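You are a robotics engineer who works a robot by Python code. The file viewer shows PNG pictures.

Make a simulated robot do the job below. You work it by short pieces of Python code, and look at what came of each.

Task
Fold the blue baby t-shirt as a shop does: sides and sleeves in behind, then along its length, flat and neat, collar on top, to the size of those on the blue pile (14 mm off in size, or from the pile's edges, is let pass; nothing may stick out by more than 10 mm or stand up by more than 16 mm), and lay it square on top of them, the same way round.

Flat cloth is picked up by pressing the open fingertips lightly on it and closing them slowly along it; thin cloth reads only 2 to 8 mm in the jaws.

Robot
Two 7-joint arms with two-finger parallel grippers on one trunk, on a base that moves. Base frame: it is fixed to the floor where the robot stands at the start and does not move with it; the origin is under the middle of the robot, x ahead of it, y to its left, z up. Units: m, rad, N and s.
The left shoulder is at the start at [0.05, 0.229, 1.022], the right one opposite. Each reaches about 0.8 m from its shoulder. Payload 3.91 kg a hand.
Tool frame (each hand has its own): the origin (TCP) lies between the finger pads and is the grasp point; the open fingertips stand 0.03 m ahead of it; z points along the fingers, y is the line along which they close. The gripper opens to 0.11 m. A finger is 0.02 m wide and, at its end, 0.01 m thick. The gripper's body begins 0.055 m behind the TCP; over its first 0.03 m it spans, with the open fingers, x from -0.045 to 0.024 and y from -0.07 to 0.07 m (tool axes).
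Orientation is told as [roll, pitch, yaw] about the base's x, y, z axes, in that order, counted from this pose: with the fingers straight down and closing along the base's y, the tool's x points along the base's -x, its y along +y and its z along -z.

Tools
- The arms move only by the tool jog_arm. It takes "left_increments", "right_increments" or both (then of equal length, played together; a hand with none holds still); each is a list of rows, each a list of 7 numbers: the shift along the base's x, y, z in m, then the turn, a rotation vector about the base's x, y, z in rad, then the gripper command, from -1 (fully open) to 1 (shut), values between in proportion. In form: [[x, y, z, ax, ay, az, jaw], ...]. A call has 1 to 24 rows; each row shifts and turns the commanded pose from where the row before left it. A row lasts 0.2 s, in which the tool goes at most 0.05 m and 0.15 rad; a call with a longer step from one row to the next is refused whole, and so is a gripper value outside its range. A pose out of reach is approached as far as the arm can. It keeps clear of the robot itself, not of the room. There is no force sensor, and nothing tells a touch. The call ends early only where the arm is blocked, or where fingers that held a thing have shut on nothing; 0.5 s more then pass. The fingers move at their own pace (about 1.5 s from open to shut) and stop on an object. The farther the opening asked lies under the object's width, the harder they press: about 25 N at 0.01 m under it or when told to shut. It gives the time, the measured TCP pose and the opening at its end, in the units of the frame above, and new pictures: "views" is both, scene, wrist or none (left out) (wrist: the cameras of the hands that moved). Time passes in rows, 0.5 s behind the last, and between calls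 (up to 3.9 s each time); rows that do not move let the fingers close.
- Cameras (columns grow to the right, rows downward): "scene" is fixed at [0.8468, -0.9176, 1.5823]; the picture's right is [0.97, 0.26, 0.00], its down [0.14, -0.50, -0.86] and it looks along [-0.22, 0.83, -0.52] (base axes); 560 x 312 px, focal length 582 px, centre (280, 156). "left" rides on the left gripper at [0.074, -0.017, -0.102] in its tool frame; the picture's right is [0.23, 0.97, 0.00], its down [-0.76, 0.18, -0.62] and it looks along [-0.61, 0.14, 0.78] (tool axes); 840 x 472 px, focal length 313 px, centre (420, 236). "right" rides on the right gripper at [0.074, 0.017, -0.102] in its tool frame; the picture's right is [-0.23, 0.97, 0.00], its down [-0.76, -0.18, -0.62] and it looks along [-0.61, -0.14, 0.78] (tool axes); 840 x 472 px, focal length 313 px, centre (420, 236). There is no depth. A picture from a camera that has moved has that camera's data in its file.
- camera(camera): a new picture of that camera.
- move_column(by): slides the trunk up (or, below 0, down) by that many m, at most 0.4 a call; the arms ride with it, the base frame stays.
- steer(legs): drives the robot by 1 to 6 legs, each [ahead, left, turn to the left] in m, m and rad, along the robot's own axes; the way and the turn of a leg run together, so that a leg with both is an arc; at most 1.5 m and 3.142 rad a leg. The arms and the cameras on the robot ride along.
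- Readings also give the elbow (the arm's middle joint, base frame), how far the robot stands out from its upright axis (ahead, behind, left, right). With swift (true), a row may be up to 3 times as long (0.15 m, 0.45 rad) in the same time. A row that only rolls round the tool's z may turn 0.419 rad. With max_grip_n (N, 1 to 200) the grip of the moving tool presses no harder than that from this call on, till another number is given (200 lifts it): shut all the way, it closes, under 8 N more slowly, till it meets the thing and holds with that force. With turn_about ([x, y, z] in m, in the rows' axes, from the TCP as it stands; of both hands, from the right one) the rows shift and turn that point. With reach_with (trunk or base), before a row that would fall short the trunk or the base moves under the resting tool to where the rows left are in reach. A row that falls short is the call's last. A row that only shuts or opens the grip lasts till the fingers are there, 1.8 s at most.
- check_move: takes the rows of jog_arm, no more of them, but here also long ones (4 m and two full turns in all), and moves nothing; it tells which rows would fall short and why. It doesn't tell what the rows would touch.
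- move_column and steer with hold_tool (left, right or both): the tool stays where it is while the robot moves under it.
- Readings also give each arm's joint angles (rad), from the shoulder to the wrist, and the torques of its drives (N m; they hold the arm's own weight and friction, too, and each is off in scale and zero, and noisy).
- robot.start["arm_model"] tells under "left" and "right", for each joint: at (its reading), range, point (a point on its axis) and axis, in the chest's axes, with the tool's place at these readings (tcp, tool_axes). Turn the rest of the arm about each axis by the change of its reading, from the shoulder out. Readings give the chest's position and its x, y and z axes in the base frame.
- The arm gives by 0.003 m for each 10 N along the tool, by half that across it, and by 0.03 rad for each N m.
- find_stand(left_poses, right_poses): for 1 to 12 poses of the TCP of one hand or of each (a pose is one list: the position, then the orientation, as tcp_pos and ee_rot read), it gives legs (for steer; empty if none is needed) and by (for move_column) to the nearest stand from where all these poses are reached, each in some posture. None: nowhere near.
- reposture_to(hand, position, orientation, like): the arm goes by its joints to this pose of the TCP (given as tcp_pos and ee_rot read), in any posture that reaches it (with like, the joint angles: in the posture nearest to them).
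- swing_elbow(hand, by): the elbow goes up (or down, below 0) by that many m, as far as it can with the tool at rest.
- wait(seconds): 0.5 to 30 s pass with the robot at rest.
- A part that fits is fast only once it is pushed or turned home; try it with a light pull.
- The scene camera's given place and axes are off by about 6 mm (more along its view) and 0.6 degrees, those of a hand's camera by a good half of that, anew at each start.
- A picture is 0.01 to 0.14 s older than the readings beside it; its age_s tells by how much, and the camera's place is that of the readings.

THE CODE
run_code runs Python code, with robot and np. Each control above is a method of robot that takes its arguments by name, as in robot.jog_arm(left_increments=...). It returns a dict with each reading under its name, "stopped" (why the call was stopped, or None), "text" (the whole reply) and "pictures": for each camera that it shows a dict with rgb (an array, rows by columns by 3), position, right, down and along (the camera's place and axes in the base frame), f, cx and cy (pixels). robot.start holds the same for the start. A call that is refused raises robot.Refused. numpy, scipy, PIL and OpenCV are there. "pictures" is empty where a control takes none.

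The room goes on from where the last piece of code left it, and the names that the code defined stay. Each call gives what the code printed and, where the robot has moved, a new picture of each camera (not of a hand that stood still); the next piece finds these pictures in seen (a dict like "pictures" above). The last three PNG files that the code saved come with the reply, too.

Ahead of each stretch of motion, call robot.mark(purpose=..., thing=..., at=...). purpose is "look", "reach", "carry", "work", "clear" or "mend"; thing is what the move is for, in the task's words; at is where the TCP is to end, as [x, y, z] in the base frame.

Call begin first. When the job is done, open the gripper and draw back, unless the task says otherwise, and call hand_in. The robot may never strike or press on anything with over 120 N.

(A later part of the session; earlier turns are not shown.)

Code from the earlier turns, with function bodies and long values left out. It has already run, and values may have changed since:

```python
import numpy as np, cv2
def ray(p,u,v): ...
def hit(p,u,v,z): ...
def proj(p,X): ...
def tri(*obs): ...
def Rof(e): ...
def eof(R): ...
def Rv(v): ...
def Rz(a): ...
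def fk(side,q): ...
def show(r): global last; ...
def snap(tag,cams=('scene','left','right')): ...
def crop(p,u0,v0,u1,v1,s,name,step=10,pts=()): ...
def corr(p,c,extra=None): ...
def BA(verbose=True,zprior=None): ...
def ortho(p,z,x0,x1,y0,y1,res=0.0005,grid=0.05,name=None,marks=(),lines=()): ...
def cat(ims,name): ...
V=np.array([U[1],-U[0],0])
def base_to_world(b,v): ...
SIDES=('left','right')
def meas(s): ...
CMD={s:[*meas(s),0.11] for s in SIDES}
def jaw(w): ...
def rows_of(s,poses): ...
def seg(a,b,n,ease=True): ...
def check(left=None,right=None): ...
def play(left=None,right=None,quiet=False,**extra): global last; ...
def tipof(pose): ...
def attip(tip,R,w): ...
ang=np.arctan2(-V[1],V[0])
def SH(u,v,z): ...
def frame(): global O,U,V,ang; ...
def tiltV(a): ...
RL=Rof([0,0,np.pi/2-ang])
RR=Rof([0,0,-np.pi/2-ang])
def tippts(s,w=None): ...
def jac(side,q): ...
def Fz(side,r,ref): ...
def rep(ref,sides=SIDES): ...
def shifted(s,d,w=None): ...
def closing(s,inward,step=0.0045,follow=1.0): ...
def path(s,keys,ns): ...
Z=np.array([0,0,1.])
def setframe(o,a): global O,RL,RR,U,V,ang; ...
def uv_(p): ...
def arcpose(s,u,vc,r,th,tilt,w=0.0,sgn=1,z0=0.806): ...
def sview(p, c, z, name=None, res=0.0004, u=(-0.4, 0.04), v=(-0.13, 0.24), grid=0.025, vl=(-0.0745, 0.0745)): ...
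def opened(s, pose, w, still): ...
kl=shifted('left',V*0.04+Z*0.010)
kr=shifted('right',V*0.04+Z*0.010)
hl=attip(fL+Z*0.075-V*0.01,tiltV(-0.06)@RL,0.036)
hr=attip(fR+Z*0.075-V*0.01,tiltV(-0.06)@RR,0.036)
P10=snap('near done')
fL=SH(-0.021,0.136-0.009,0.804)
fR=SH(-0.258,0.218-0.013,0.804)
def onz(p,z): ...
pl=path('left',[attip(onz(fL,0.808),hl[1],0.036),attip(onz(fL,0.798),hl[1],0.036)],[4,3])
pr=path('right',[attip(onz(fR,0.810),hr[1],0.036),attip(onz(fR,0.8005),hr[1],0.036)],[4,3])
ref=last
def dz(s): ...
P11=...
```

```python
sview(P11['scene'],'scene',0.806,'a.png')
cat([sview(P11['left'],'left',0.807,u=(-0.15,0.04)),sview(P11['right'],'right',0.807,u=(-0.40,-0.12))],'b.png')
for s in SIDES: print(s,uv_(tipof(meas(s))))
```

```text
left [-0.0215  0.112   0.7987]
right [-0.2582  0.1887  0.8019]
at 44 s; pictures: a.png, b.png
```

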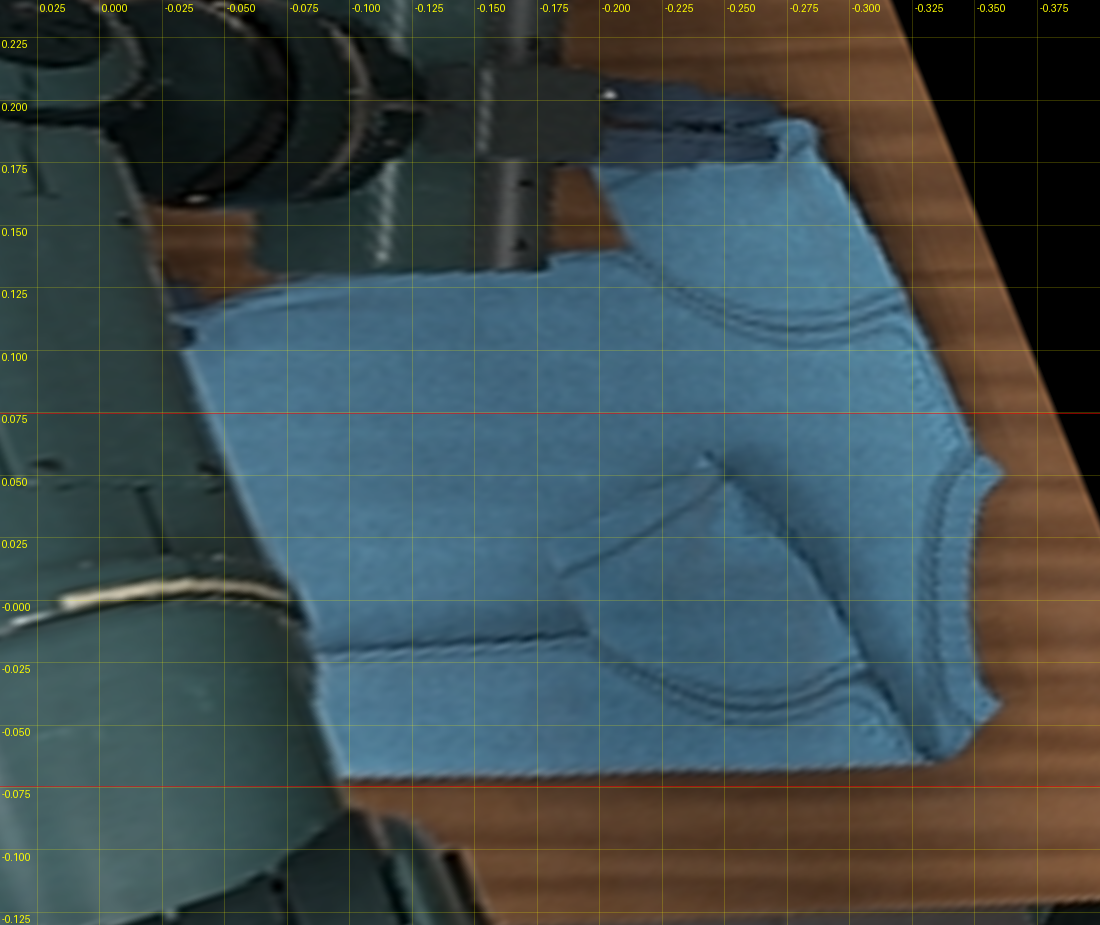

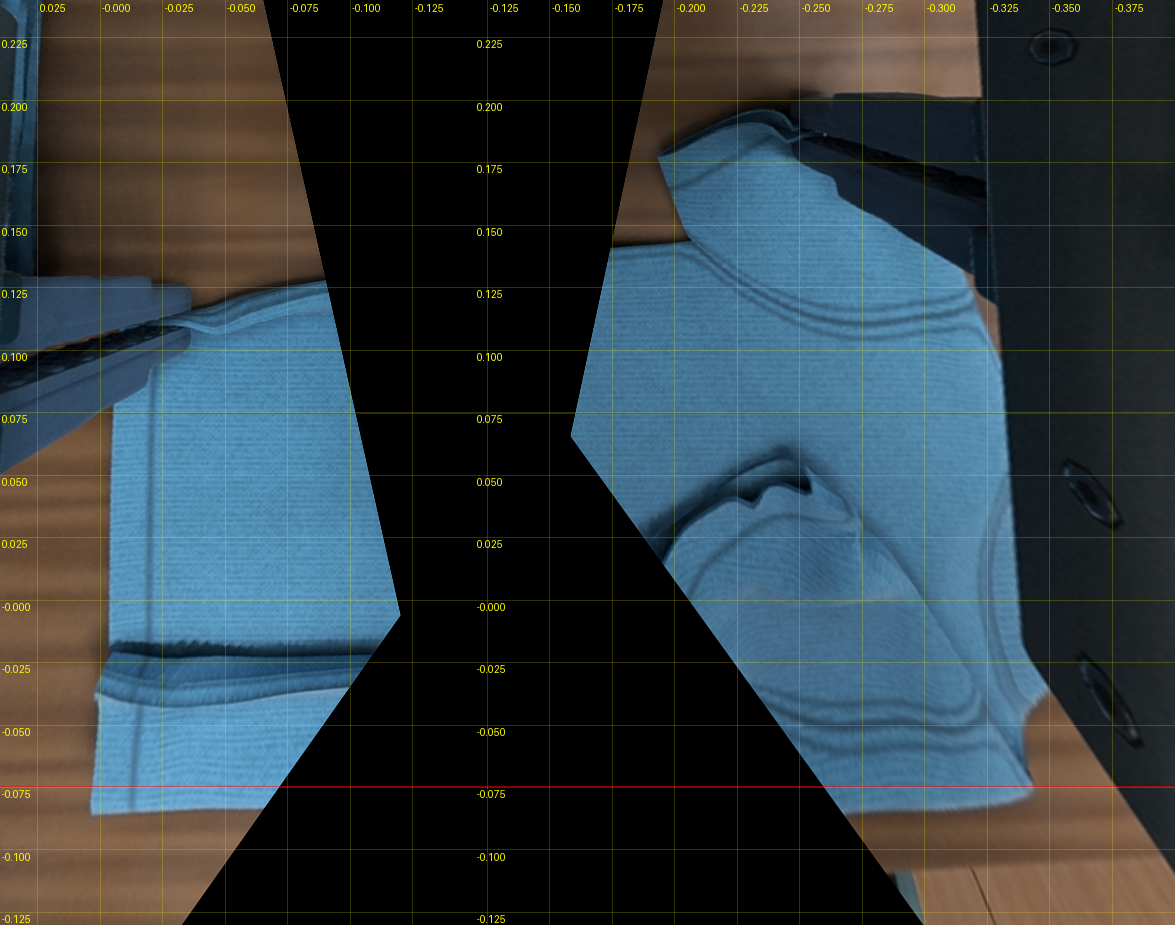

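```python
uL=-0.0215;uR=-0.258
n=16;pl=[];pr=[]
for i in range(1,n+1):
    t=i/n;t=0.5*t+0.5*(3*t*t-2*t**3)
    tl=-0.06+(0.6+0.06)*t
    pl.append(arcpose('left',uL,-0.073,np.interp(t,[0,0.5,1],[0.038,0.032,0.035]),-0.02+(2.76+0.02)*t,tl,sgn=-1))
    pr.append(arcpose('right',uR,-0.079,np.interp(t,[0,0.5,1],[0.109,0.096,0.095]),0.0+2.89*t,tl,sgn=-1))
print(uv_(tipof(pl[0])),uv_(tipof(pr[0])),uv_(tipof(pl[-1])),uv_(tipof(pr[-1])))
txt=robot.check_move(left_increments=rows_of('left',pl),right_increments=rows_of('right',pr))['text'];print(txt)
if 'every row' in txt:
    robot.mark(purpose='work',thing='far side and sleeve of the blue baby t-shirt (fold in)',at=[float(x) for x in pr[-1][0]])
    play(pl,pr)
    P12=snap('far over')
    sview(P12['scene'],'scene',0.806,'a.png',v=(-0.13,0.15))
    cat([sview(P12['left'],'left',0.809,u=(-0.15,0.04),v=(-0.13,0.15)),sview(P12['right'],'right',0.809,u=(-0.40,-0.12),v=(-0.13,0.15))],'b.png')
```

```text
[-0.0215  0.1104  0.8061] [-0.258   0.1864  0.8175] [-0.0215  0.0405  0.816 ] [-0.258  -0.013   0.8296]
every row is in reach
t 47.7 stopped None base [0.3566, 0.0289, -0.061] chest [0.3598, 0.0296, 1.0214] out [0.48, 0.3, 0.52, 0.31]
left [0.8123, 0.182, 0.8414] [-0.599, 0.005, 1.449] w 0.0024 elb [0.6339, 0.467, 1.1061]
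   q [2.028, 0.86, -2.171, 2.285, -2.147, 1.089, -0.033] tau [10.96, -1.39, 4.59, -1.54, -0.5, 0.22, 0.09]
right [0.7302, -0.0467, 0.8544] [0.599, 0.002, -1.681] w 0.0032 elb [0.6099, -0.224, 1.2449]
   q [2.419, 0.077, -2.299, 2.313, -1.869, 0.908, 0.714] tau [6.71, 3.17, 4.01, -3.9, -0.13, 0.4, -0.01]
left meas-cmd [-0.0006  0.0001  0.0006] [-0.005  0.002 -0.003]
right meas-cmd [-0.0015 -0.0001 -0.    ] [0.002 0.001 0.008]
at 48 s; pictures: scene, right, left, a.png, b.png
```

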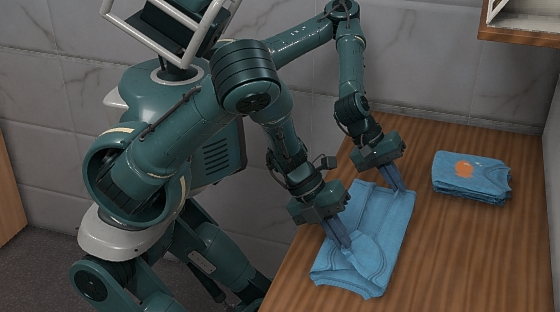

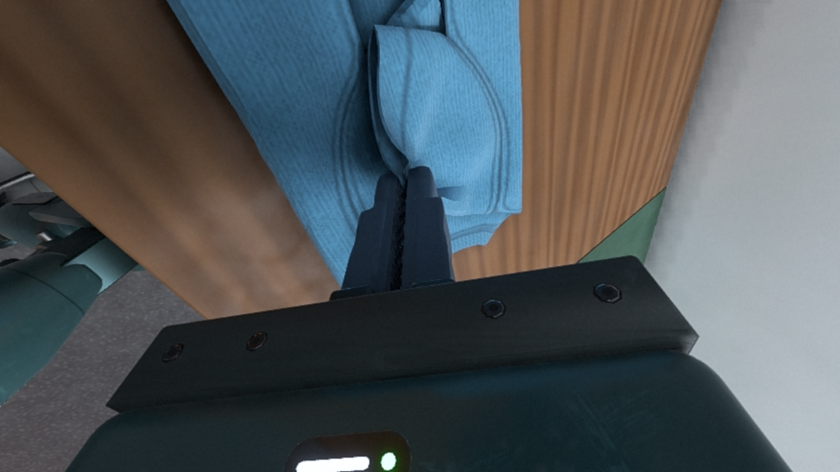

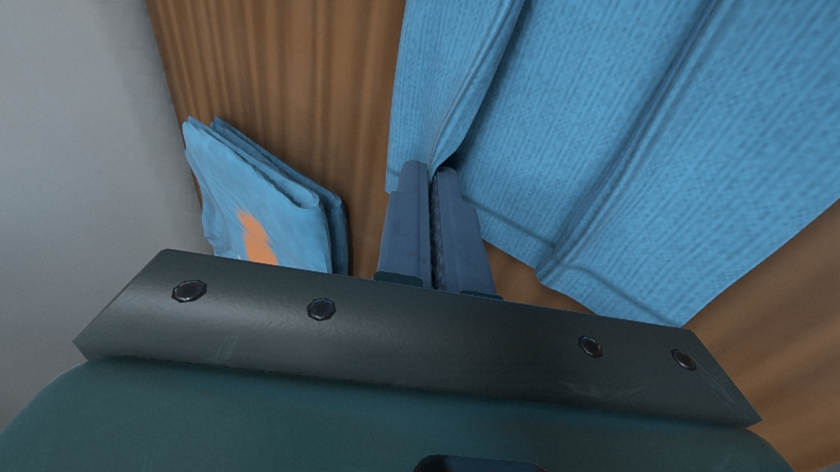

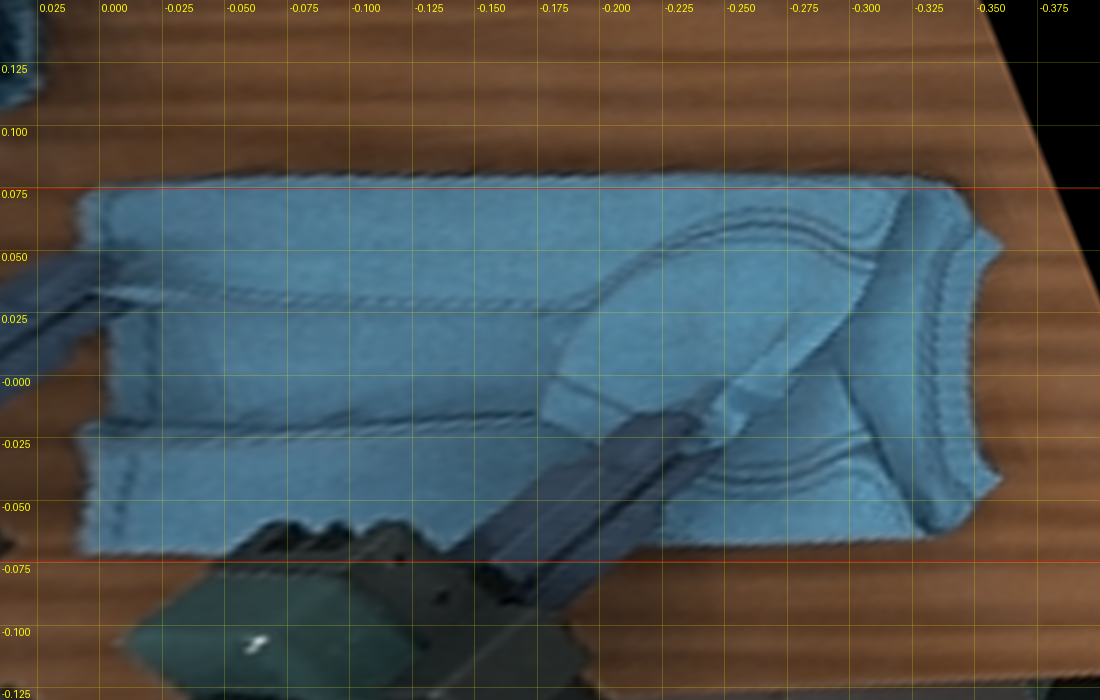

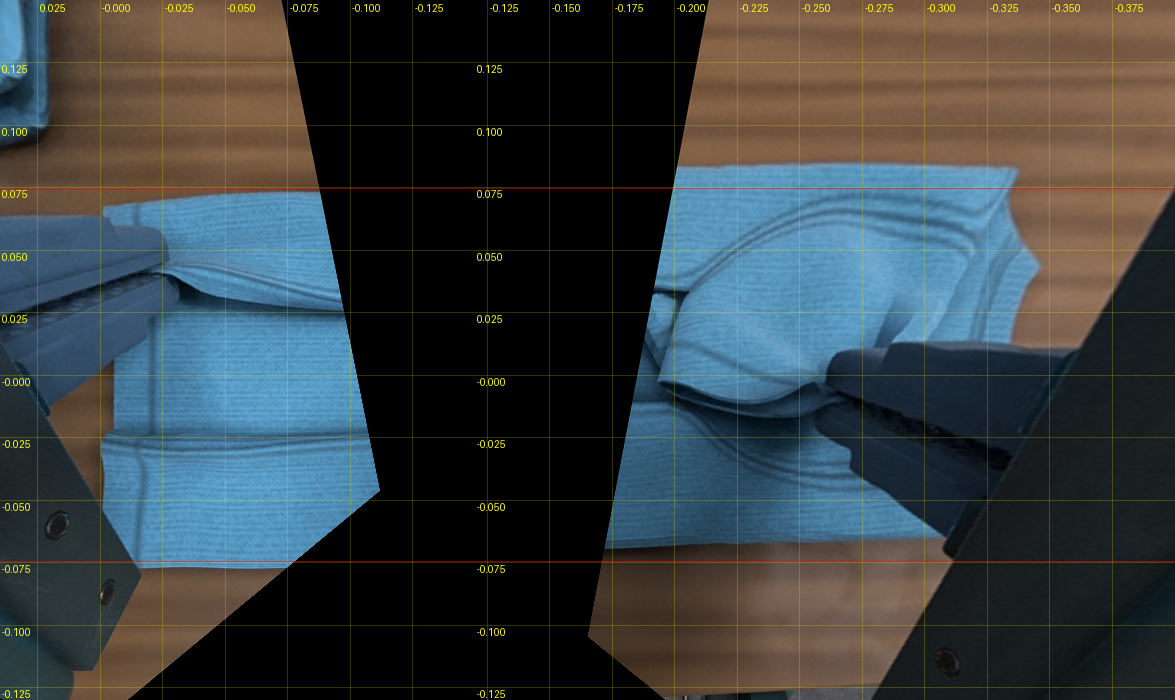

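```python
kl=shifted('left',-Z*0.001);kr=shifted('right',-V*0.002-Z*0.004)
ol=opened('left',kl,0.022,-V);orr=opened('right',kr,0.022,-V)
ol[0]=ol[0]-V*0.003;orr[0]=orr[0]-V*0.003
wl=[ol[0]-V*0.03+Z*0.014,ol[1],0.022];wr=[orr[0]-V*0.035+Z*0.014,orr[1],0.022]
RN=Rof([0,0,-ang]);RF=Rof([0,0,-np.pi-ang])
def tiltU(a): return Rv(V*a)   # fingers lean toward +U (the hem end) for a>0
print((tiltU(0.1)@RN)[:,2])
RNg=tiltU(-0.11)@tiltV(0.17)@RN;RFg=tiltU(-0.11)@tiltV(-0.0)@RF
ml=attip(SH(-0.02,-0.045,0.90),RNg,0.036);mr=attip(SH(-0.19,0.04,0.93),Rz(0.0)@tiltV(0.0)@RF,0.036)
pl=path('left',[kl,ol,wl,ml],[1,3,3,15]);pr=path('right',[kr,orr,wr,mr],[1,3,3,15])
gN=attip(SH(-0.013,-0.049,0.80),RNg,0.036);gF=attip(SH(-0.013,0.056,0.803),RFg,0.036)
hF=attip(SH(-0.013,0.056,0.88),RFg,0.036);hN=attip(SH(-0.013,-0.049,0.88),RNg,0.036)
print(np.abs(np.array(rows_of('left',pl))[:,3:6]).max(),np.linalg.norm(np.array(rows_of('right',pr))[:,3:6],axis=1).max(),np.linalg.norm(np.array(rows_of('left',pl))[:,3:6],axis=1).max())
check(pl+[hN,gN],pr+[hF,gF])
```

```text
[ 0.0118  0.0991 -0.995 ]
0.12268964303060433 0.1380638269616524 0.131424131058629
right hand would fall short: row 23, 24 (row 23: joint 2 at its end (1 is at the shoulder); short by 0.036 m and 0.017 rad; no clear posture reaches the last pose from here; it does with the base 0.0 m ahead and 0.1 to the left; it does with the tool turned by [0.524, -0.052, 0.0] rad about the base axes; with reach_with the robot looks for a place from which the rows are in reach)
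at 48 s; pictures: scene
```

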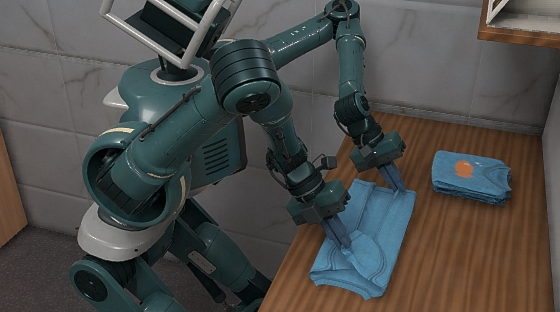

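```python
RFl=Rof([0,0,np.pi-ang]);RNr=Rof([0,0,-ang])
def hemkeys(tN=0.17,tF=0.0,endtilt=0.0,t0=-0.11):
    L=[];Rr=[]
    for u,z,tl,w in[(-0.013,0.87,t0,0.036),(-0.013,0.80,t0,0.036),(-0.10,0.91,t0*0.6,0.0),(-0.19,0.945,0.0,0.0),(-0.28,0.91,endtilt*0.6,0.0),(-0.325,0.83,endtilt,0.0)]:
        L.append(attip(SH(u,0.056,z),tiltU(tl)@tiltV(tF)@RFl,w));Rr.append(attip(SH(u,-0.049,z),tiltU(tl)@tiltV(tN)@RNr,w))
    return L,Rr
def off(ps,d): return [[p[0]-np.array(d),p[1],p[2]] for p in ps]
for d in[(0,0,0),(0,0.03,0),(0.02,0.04,0),(0.0,0.06,0),(0.02,0.08,0)]:
    L,Rr=hemkeys()
    pre_l=[attip(SH(-0.013,0.07,0.89),L[0][1],0.036)];pre_r=[attip(SH(-0.2,-0.06,0.9),Rr[0][1],0.036)]
    print(d);check(off(pre_l+L,d),off(pre_r+Rr,d))
```

```text
(0, 0, 0)
right hand would fall short: row 2, 3 (row 2: joint 2 at its end (1 is at the shoulder); short by 0.005 m and 0.0 rad; another posture of the arm reaches the last pose; with reach_with the robot looks for a place from which the rows are in reach)
(0, 0.03, 0)
every row is in reach
(0.02, 0.04, 0)
every row is in reach
(0.0, 0.06, 0)
left hand would fall short: row 7 (row 7: joint 2 at its end (1 is at the shoulder); short by 0.006 m and 0.0 rad; no clear posture reaches the last pose from here; it does with the base 0.1 m ahead and 0.0 to the left; it does with the tool turned by [-0.035, -0.262, 0.0] rad about the base axes; with reach_with the robot looks for a place from which the rows are in reach)
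(0.02, 0.08, 0)
left hand would fall short: row 7 (row 7: joint 2 at its end (1 is at the shoulder); short by 0.035 m and 0.0 rad; no clear posture reaches the last pose from here; it does with the base 0.1 m ahead and 0.0 to the left; it does with the tool turned by [-0.035, -0.262, 0.0] rad about the base axes; with reach_with the robot looks for a place from which the rows are in reach)
at 48 s; pictures: scene
```

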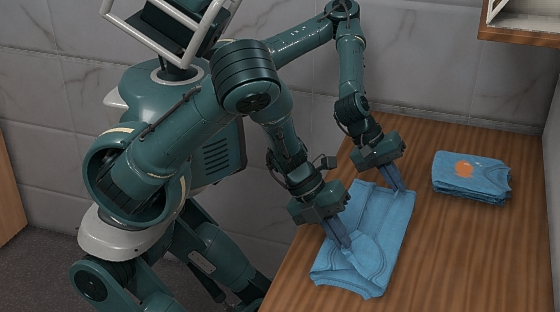

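```python
for kw in[dict(tN=0.17,t0=-0.08),dict(tN=0.17,t0=-0.06),dict(tN=0.22,t0=-0.10),dict(tN=0.12,t0=-0.08),dict(tN=0.17,t0=-0.08,endtilt=0.15),dict(tN=0.17,t0=-0.08,endtilt=0.25)]:
    L,Rr=hemkeys(**kw)
    pre_l=[attip(SH(-0.013,0.07,0.89),L[0][1],0.036)];pre_r=[attip(SH(-0.2,-0.06,0.9),Rr[0][1],0.036)]
    print(kw);check(pre_l+L,pre_r+Rr)
# does check_move see the two hands meeting?
L,Rr=hemkeys(tN=-0.1,t0=0);check([attip(SH(-0.15,0.02,0.89),L[0][1],0.036)],[attip(SH(-0.15,-0.03,0.89),Rr[0][1],0.036)])
```

```text
{'tN': 0.17, 't0': -0.08}
every row is in reach
{'tN': 0.17, 't0': -0.06}
every row is in reach
{'tN': 0.22, 't0': -0.1}
right hand would fall short: row 3 (row 3: joint 2 at its end (1 is at the shoulder); short by 0.07 m and 0.0 rad; another posture of the arm reaches the last pose; with reach_with the robot looks for a place from which the rows are in reach)
{'tN': 0.12, 't0': -0.08}
every row is in reach
{'tN': 0.17, 't0': -0.08, 'endtilt': 0.15}
every row is in reach
{'tN': 0.17, 't0': -0.08, 'endtilt': 0.25}
every row is in reach
right hand would fall short: row 1 (row 1: the arm would meet the other arm; short by 0.032 m and 0.419 rad; another posture of the arm reaches the last pose; with reach_with the robot looks for a place from which the rows are in reach)
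at 48 s; pictures: scene
```

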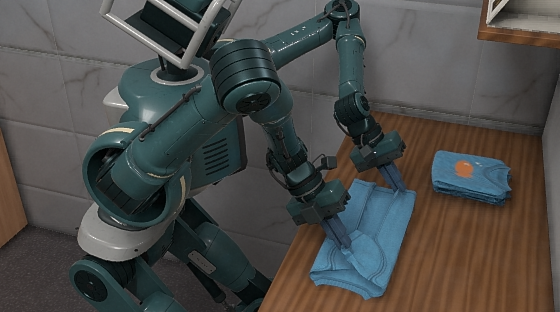

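```python
RFg=tiltU(-0.12)@RFl;RNg=tiltU(-0.08)@tiltV(0.12)@RNr
ml=attip(SH(-0.013,0.06,0.90),RFg,0.036);mr=attip(SH(-0.075,-0.052,0.91),RNg,0.036)
pl=path('left',[kl,ol,wl,ml],[1,3,3,15]);pr=path('right',[kr,orr,wr,mr],[1,3,3,15])
gF=attip(SH(-0.013,0.056,0.797),RFg,0.036);gN=attip(SH(-0.013,-0.049,0.801),RNg,0.036)
print([np.linalg.norm(np.array(rows_of(s,p))[:,3:6],axis=1).max() for s,p in(('left',pl),('right',pr))])
txt=robot.check_move(left_increments=rows_of('left',pl+[gF]),right_increments=rows_of('right',pr+[gN]))['text'];print(txt)
if 'every row' in txt:
    robot.mark(purpose='clear',thing='far side of the blue baby t-shirt',at=[float(x) for x in wr[0]])
    play(pl[:7],pr[:7],quiet=True)
    P13=snap('far released')
    robot.mark(purpose='reach',thing='hem of the blue baby t-shirt',at=[float(x) for x in gN[0]])
    play(pl[7:],pr[7:])
    P14=snap('above hem')
    sview(P13['scene'],'scene',0.809,'a.png',v=(-0.13,0.15))
    cat([sview(P14['left'],'left',0.809,u=(-0.30,0.06),v=(-0.13,0.15),res=0.0005),sview(P14['right'],'right',0.809,u=(-0.40,0.04),v=(-0.13,0.15),res=0.0005)],'b.png')
```

```text
[np.float64(0.1411422792476976), np.float64(0.13788211800884426)]
every row is in reach
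t 53.1 stopped None base [0.3565, 0.0289, -0.061] chest [0.3596, 0.0296, 1.0219] out [0.58, 0.3, 0.5, 0.3]
left [0.85, 0.1895, 0.9304] [0.124, 0.0, 3.023] w 0.0357 elb [0.6521, 0.4369, 1.1271]
   q [2.053, 0.74, -1.934, 1.655, -1.134, 1.433, 0.775] tau [13.25, -2.06, 5.17, -2.53, -0.08, 0.13, 0.13]
right [0.7272, 0.1403, 0.9404] [-0.08, -0.11, -0.105] w 0.036 elb [0.652, -0.132, 1.1829]
   q [2.157, -0.215, -1.801, 1.422, -1.047, 1.428, -1.578] tau [7.62, 5.84, 6.7, -4.96, -0.06, 0.03, 0.06]
left meas-cmd [-0.0005 -0.0001  0.0006] [-0.004  0.     0.   ]
right meas-cmd [-0.001  -0.0002  0.0007] [0.002 0.009 0.004]
at 53 s; pictures: scene, right, left, a.png, b.png
```

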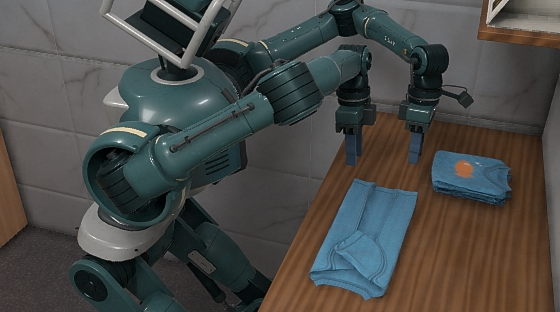

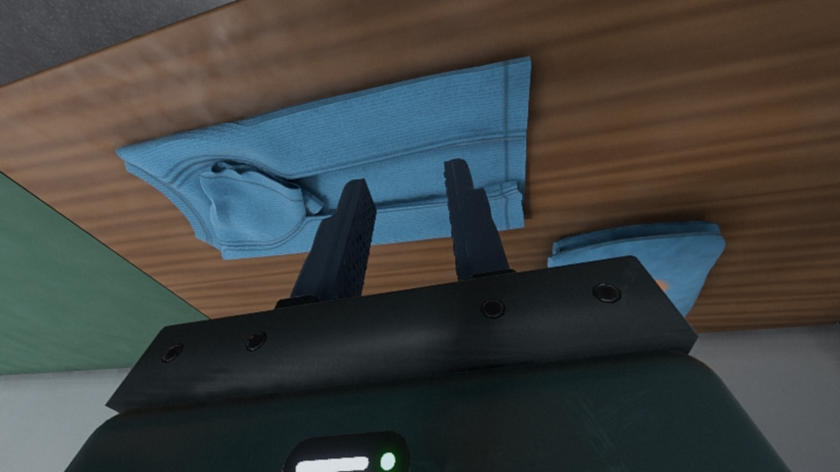

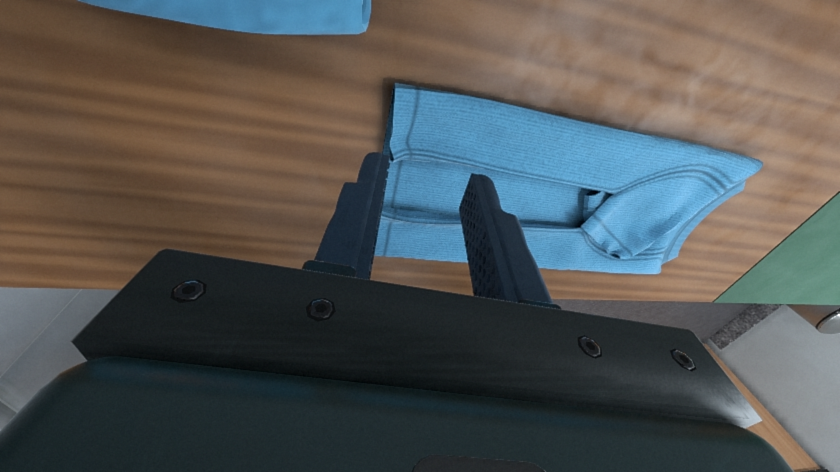

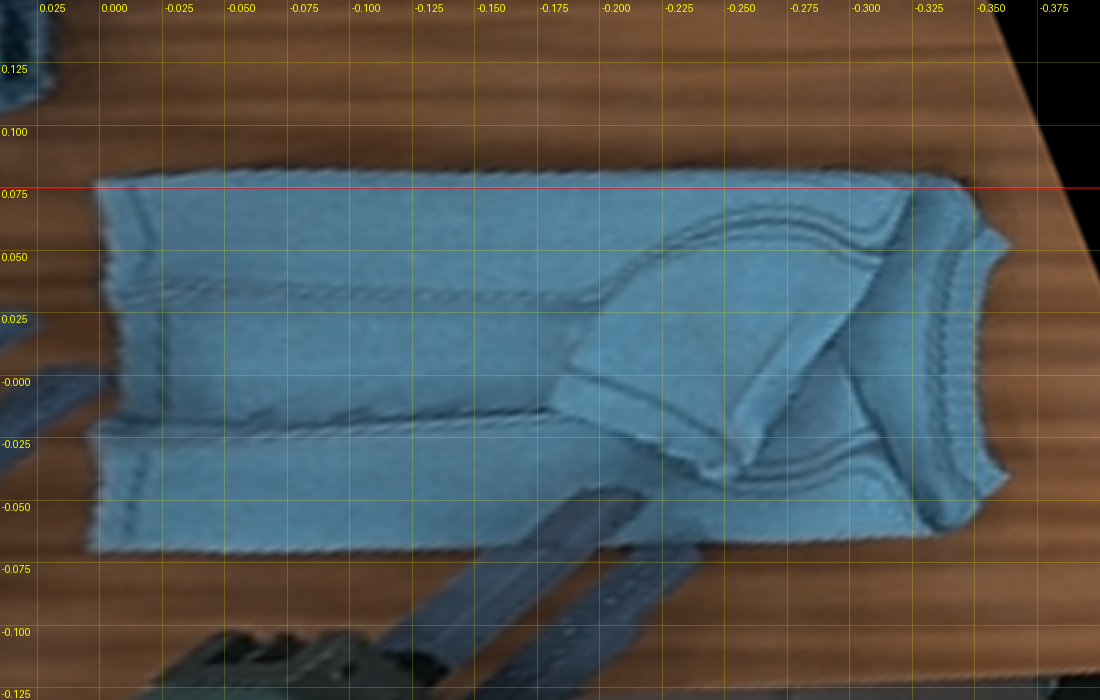

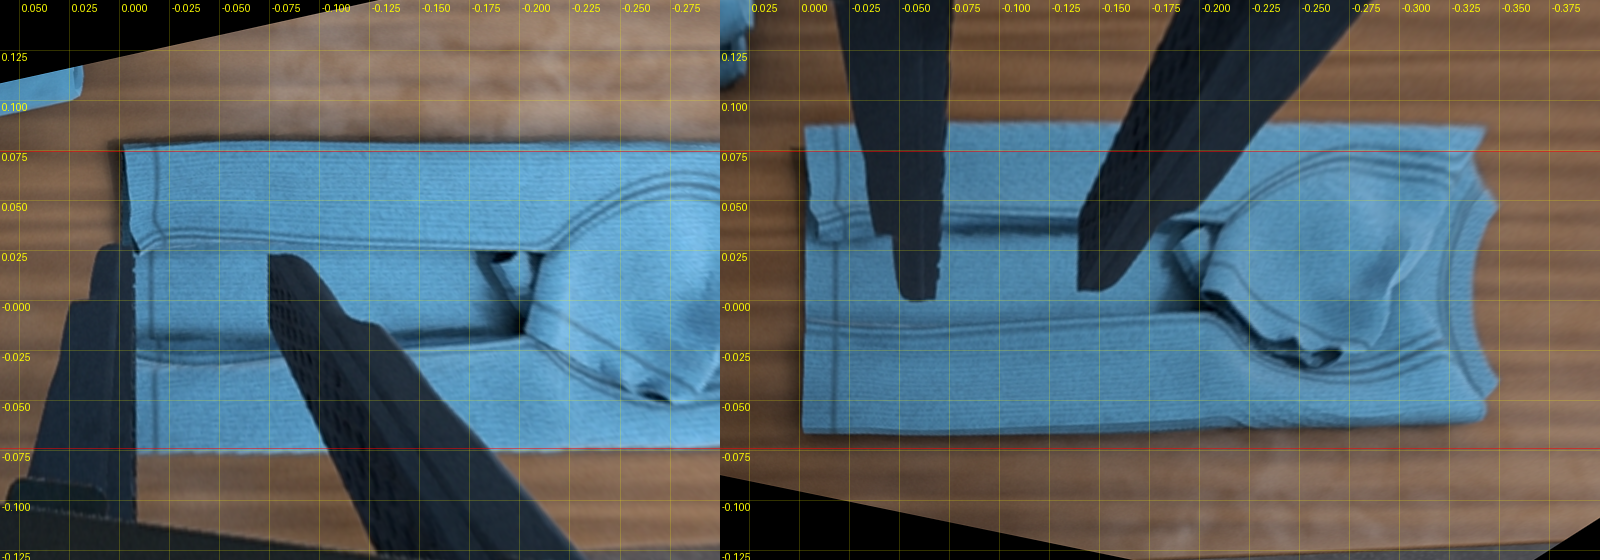

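```python
crop(P14['right'],100,40,560,280,4,'a.png',20)
crop(P14['left'],360,60,780,290,4,'b.png',20)
crop(P14['scene'],295,165,435,305,8,'c.png',10)
```

```text
at 53 s; pictures: a.png, b.png, c.png
```

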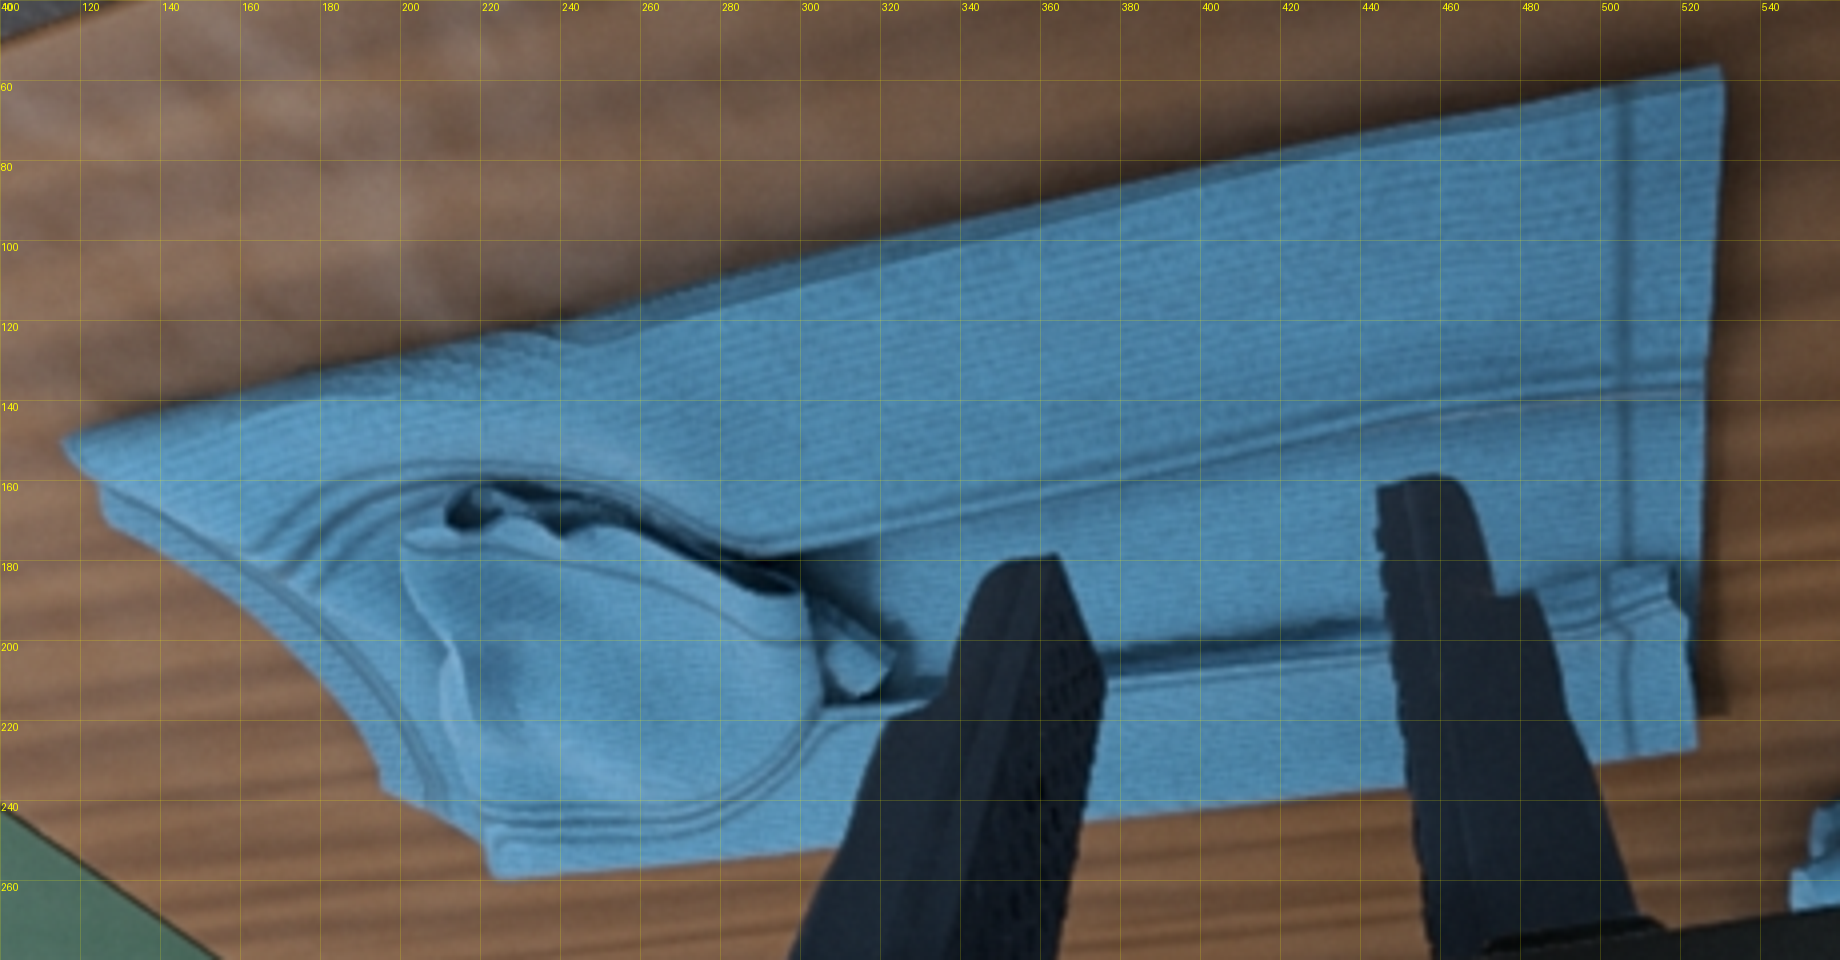

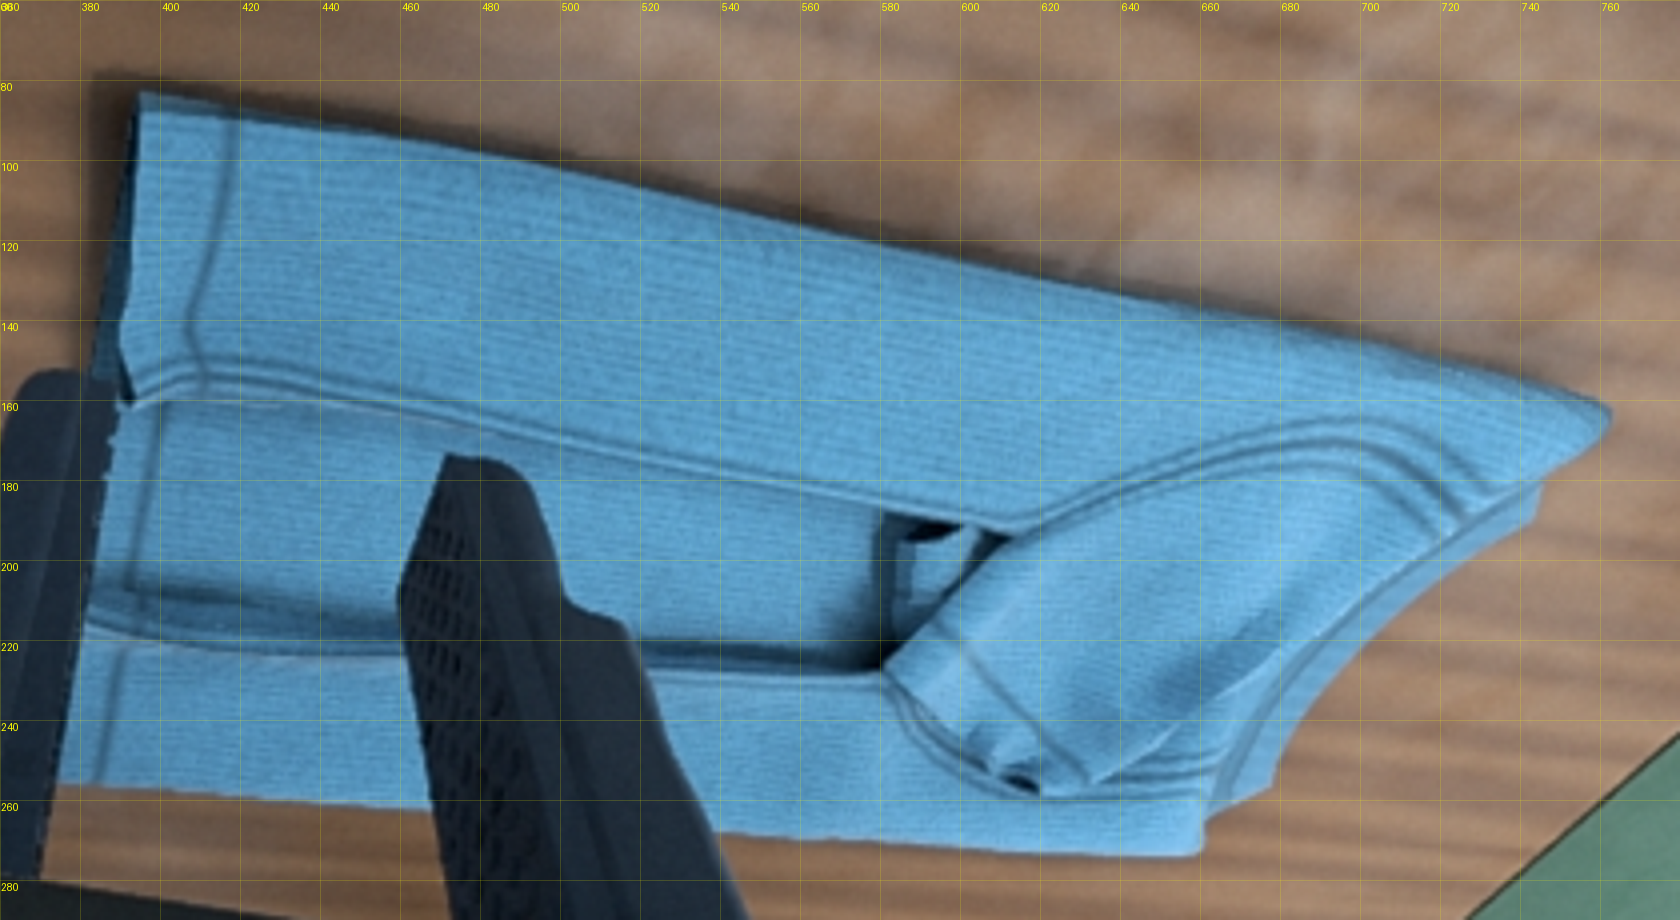

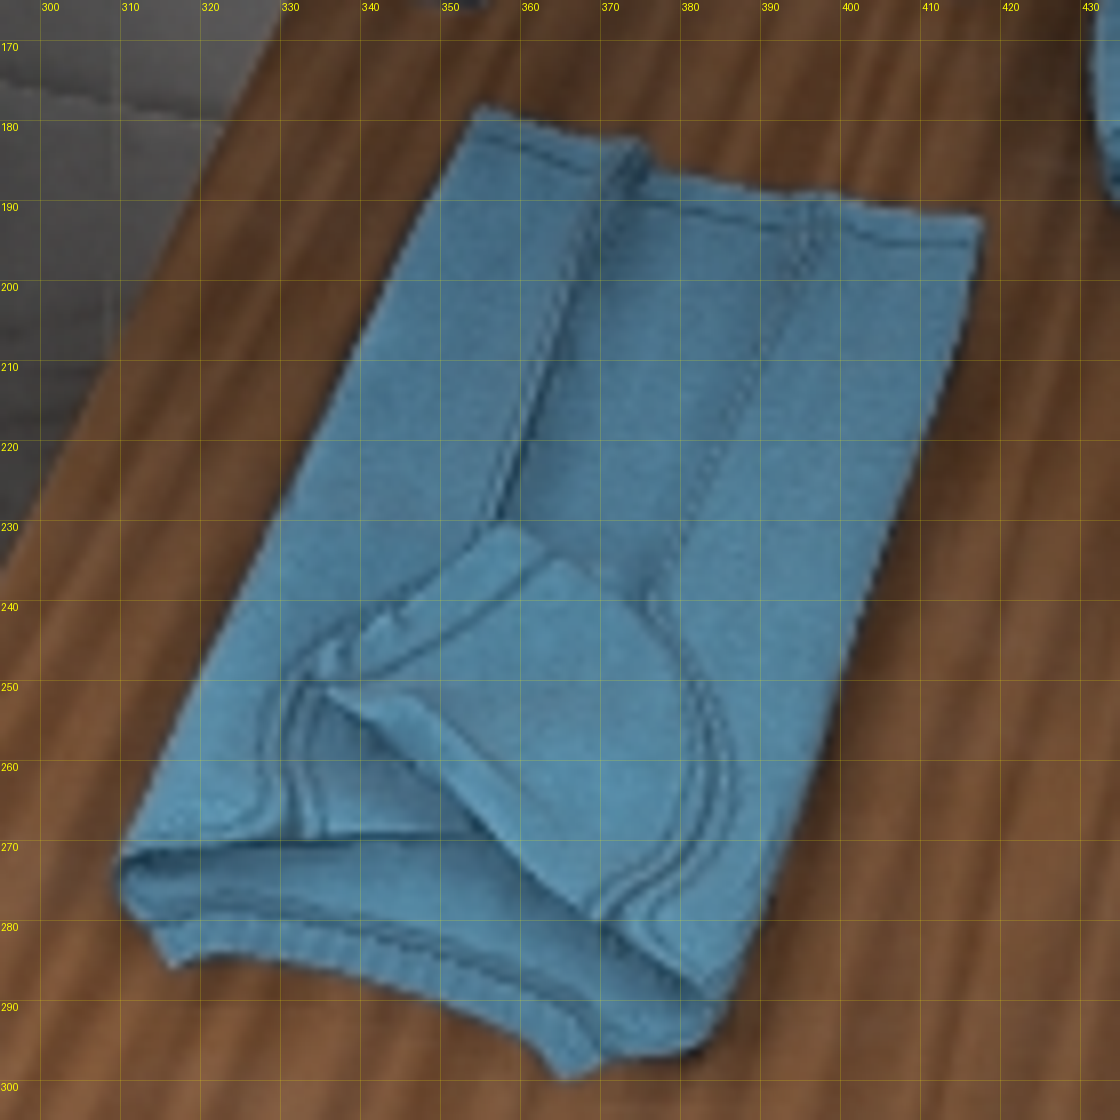

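```python
def T(P,**o):
    Xx,e=tri(*[(corr(P[c],c),*uv) for c,uv in o.items()]);return uv_(Xx).round(4),np.round(e,4)
print('far hem corner top',T(P14,left=(395,87),right=(524,227),scene=(418,192)))
print('near hem corner top',T(P14,right=(531,62),scene=(355,178)))
print('far seam x hemline',T(P14,left=(410,153.5),right=(502.5,194),scene=(396,193)))
print('near seam x hemline',T(P14,left=(391,219.5),right=(506,136),scene=(372,186.5)))
print('far sleeve cuff low',T(P14,left=(581,227),right=(301,188),scene=(356.5,230)))
print('far sleeve tip',T(P14,left=(621,258),right=(201,174),scene=(333,250)))
print('far armpit',T(P14,left=(614,193),right=(306,217),scene=(375,240)))
print('far shoulder',T(P14,left=(726,190),right=(216,243),scene=(371,280)))
print('colF',T(P14,left=(743,190),right=(195,237),scene=(365.5,300)))
print('colN',T(P14,left=(678,256.5),right=(127,171),scene=(316.5,286)))
```

```text
far hem corner top (array([-0.003 ,  0.0782,  0.8149]), array([0.0021, 0.0017, 0.0014]))
near hem corner top (array([-0.0034, -0.067 ,  0.8158]), array([0.0016, 0.0016]))
far seam x hemline (array([-0.0221,  0.0343,  0.8138]), array([0.002 , 0.0029, 0.0027]))
near seam x hemline (array([-0.0185, -0.0226,  0.8168]), array([0.0041, 0.0038, 0.0041]))
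far sleeve cuff low (array([-0.1916, -0.0086,  0.8213]), array([0.0008, 0.0045, 0.0046]))
far sleeve tip (array([-0.2657, -0.0383,  0.8208]), array([0.0052, 0.0061, 0.0034]))
far armpit (array([-0.205 ,  0.0296,  0.8174]), array([0.0015, 0.0018, 0.0011]))
far shoulder (array([-0.3186,  0.049 ,  0.8168]), array([0.0026, 0.0024, 0.001 ]))
colF (array([-0.3564,  0.0489,  0.803 ]), array([0.0032, 0.0016, 0.0023]))
colN (array([-0.3562, -0.0417,  0.804 ]), array([0.0026, 0.0032, 0.0019]))
at 53 s; pictures: none, as the robot has not moved
```

```python
def hp(s,z):
    return attip(SH(-0.013,0.056,z),RFg,0.036) if s=='left' else attip(SH(-0.0135,-0.046,z),RNg,0.036)
pl=path('left',[hp('left',0.835),hp('left',0.7985)],[5,5]);pr=path('right',[hp('right',0.84),hp('right',0.8025)],[5,5])
txt=robot.check_move(left_increments=rows_of('left',pl),right_increments=rows_of('right',pr))['text'];print(txt)
if 'every row' in txt:
    ref=last;play(pl,pr);rep(ref)
    P15=snap('on hem')
    cat([crop(P15['left'],320,60,560,290,4,None,0),crop(P15['right'],280,60,520,290,4,None,0)],'a.png')
```

```text
every row is in reach
t 55.7 stopped None base [0.3565, 0.0289, -0.061] chest [0.3595, 0.0295, 1.0224] out [0.58, 0.3, 0.5, 0.3]
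left [0.8459, 0.1906, 0.8297] [0.122, 0.002, 3.021] w 0.0357 elb [0.6641, 0.4392, 1.0928]
   q [1.906, 0.749, -2.04, 1.724, -1.271, 1.215, 0.803] tau [11.59, -1.91, 4.55, -2.35, -0.08, 0.0, 0.13]
right [0.7398, 0.2006, 0.8334] [-0.082, -0.119, -0.108] w 0.036 elb [0.678, -0.077, 1.0591]
   q [1.716, -0.41, -1.724, 1.169, -1.48, 1.517, -1.522] tau [7.88, 1.97, 7.44, -1.32, 0.15, 0.04, 0.13]
left meas-cmd [-0.0006  0.0006  0.0014] [-0.002 -0.002 -0.002]
right meas-cmd [-0.0016 -0.0002  0.0012] [-0.001  0.001  0.001]
left tip z cmd 0.7985 meas 0.7999 d [-0.0006  0.0006  0.0014] Fz 2.7 [11.59, -1.91, 4.55, -2.35, -0.08, 0.0, 0.13] w 0.0357
right tip z cmd 0.8025 meas 0.8037 d [-0.0016 -0.0002  0.0012] Fz 0.7 [7.88, 1.97, 7.44, -1.32, 0.15, 0.04, 0.13] w 0.036
at 56 s; pictures: scene, right, left, a.png
```

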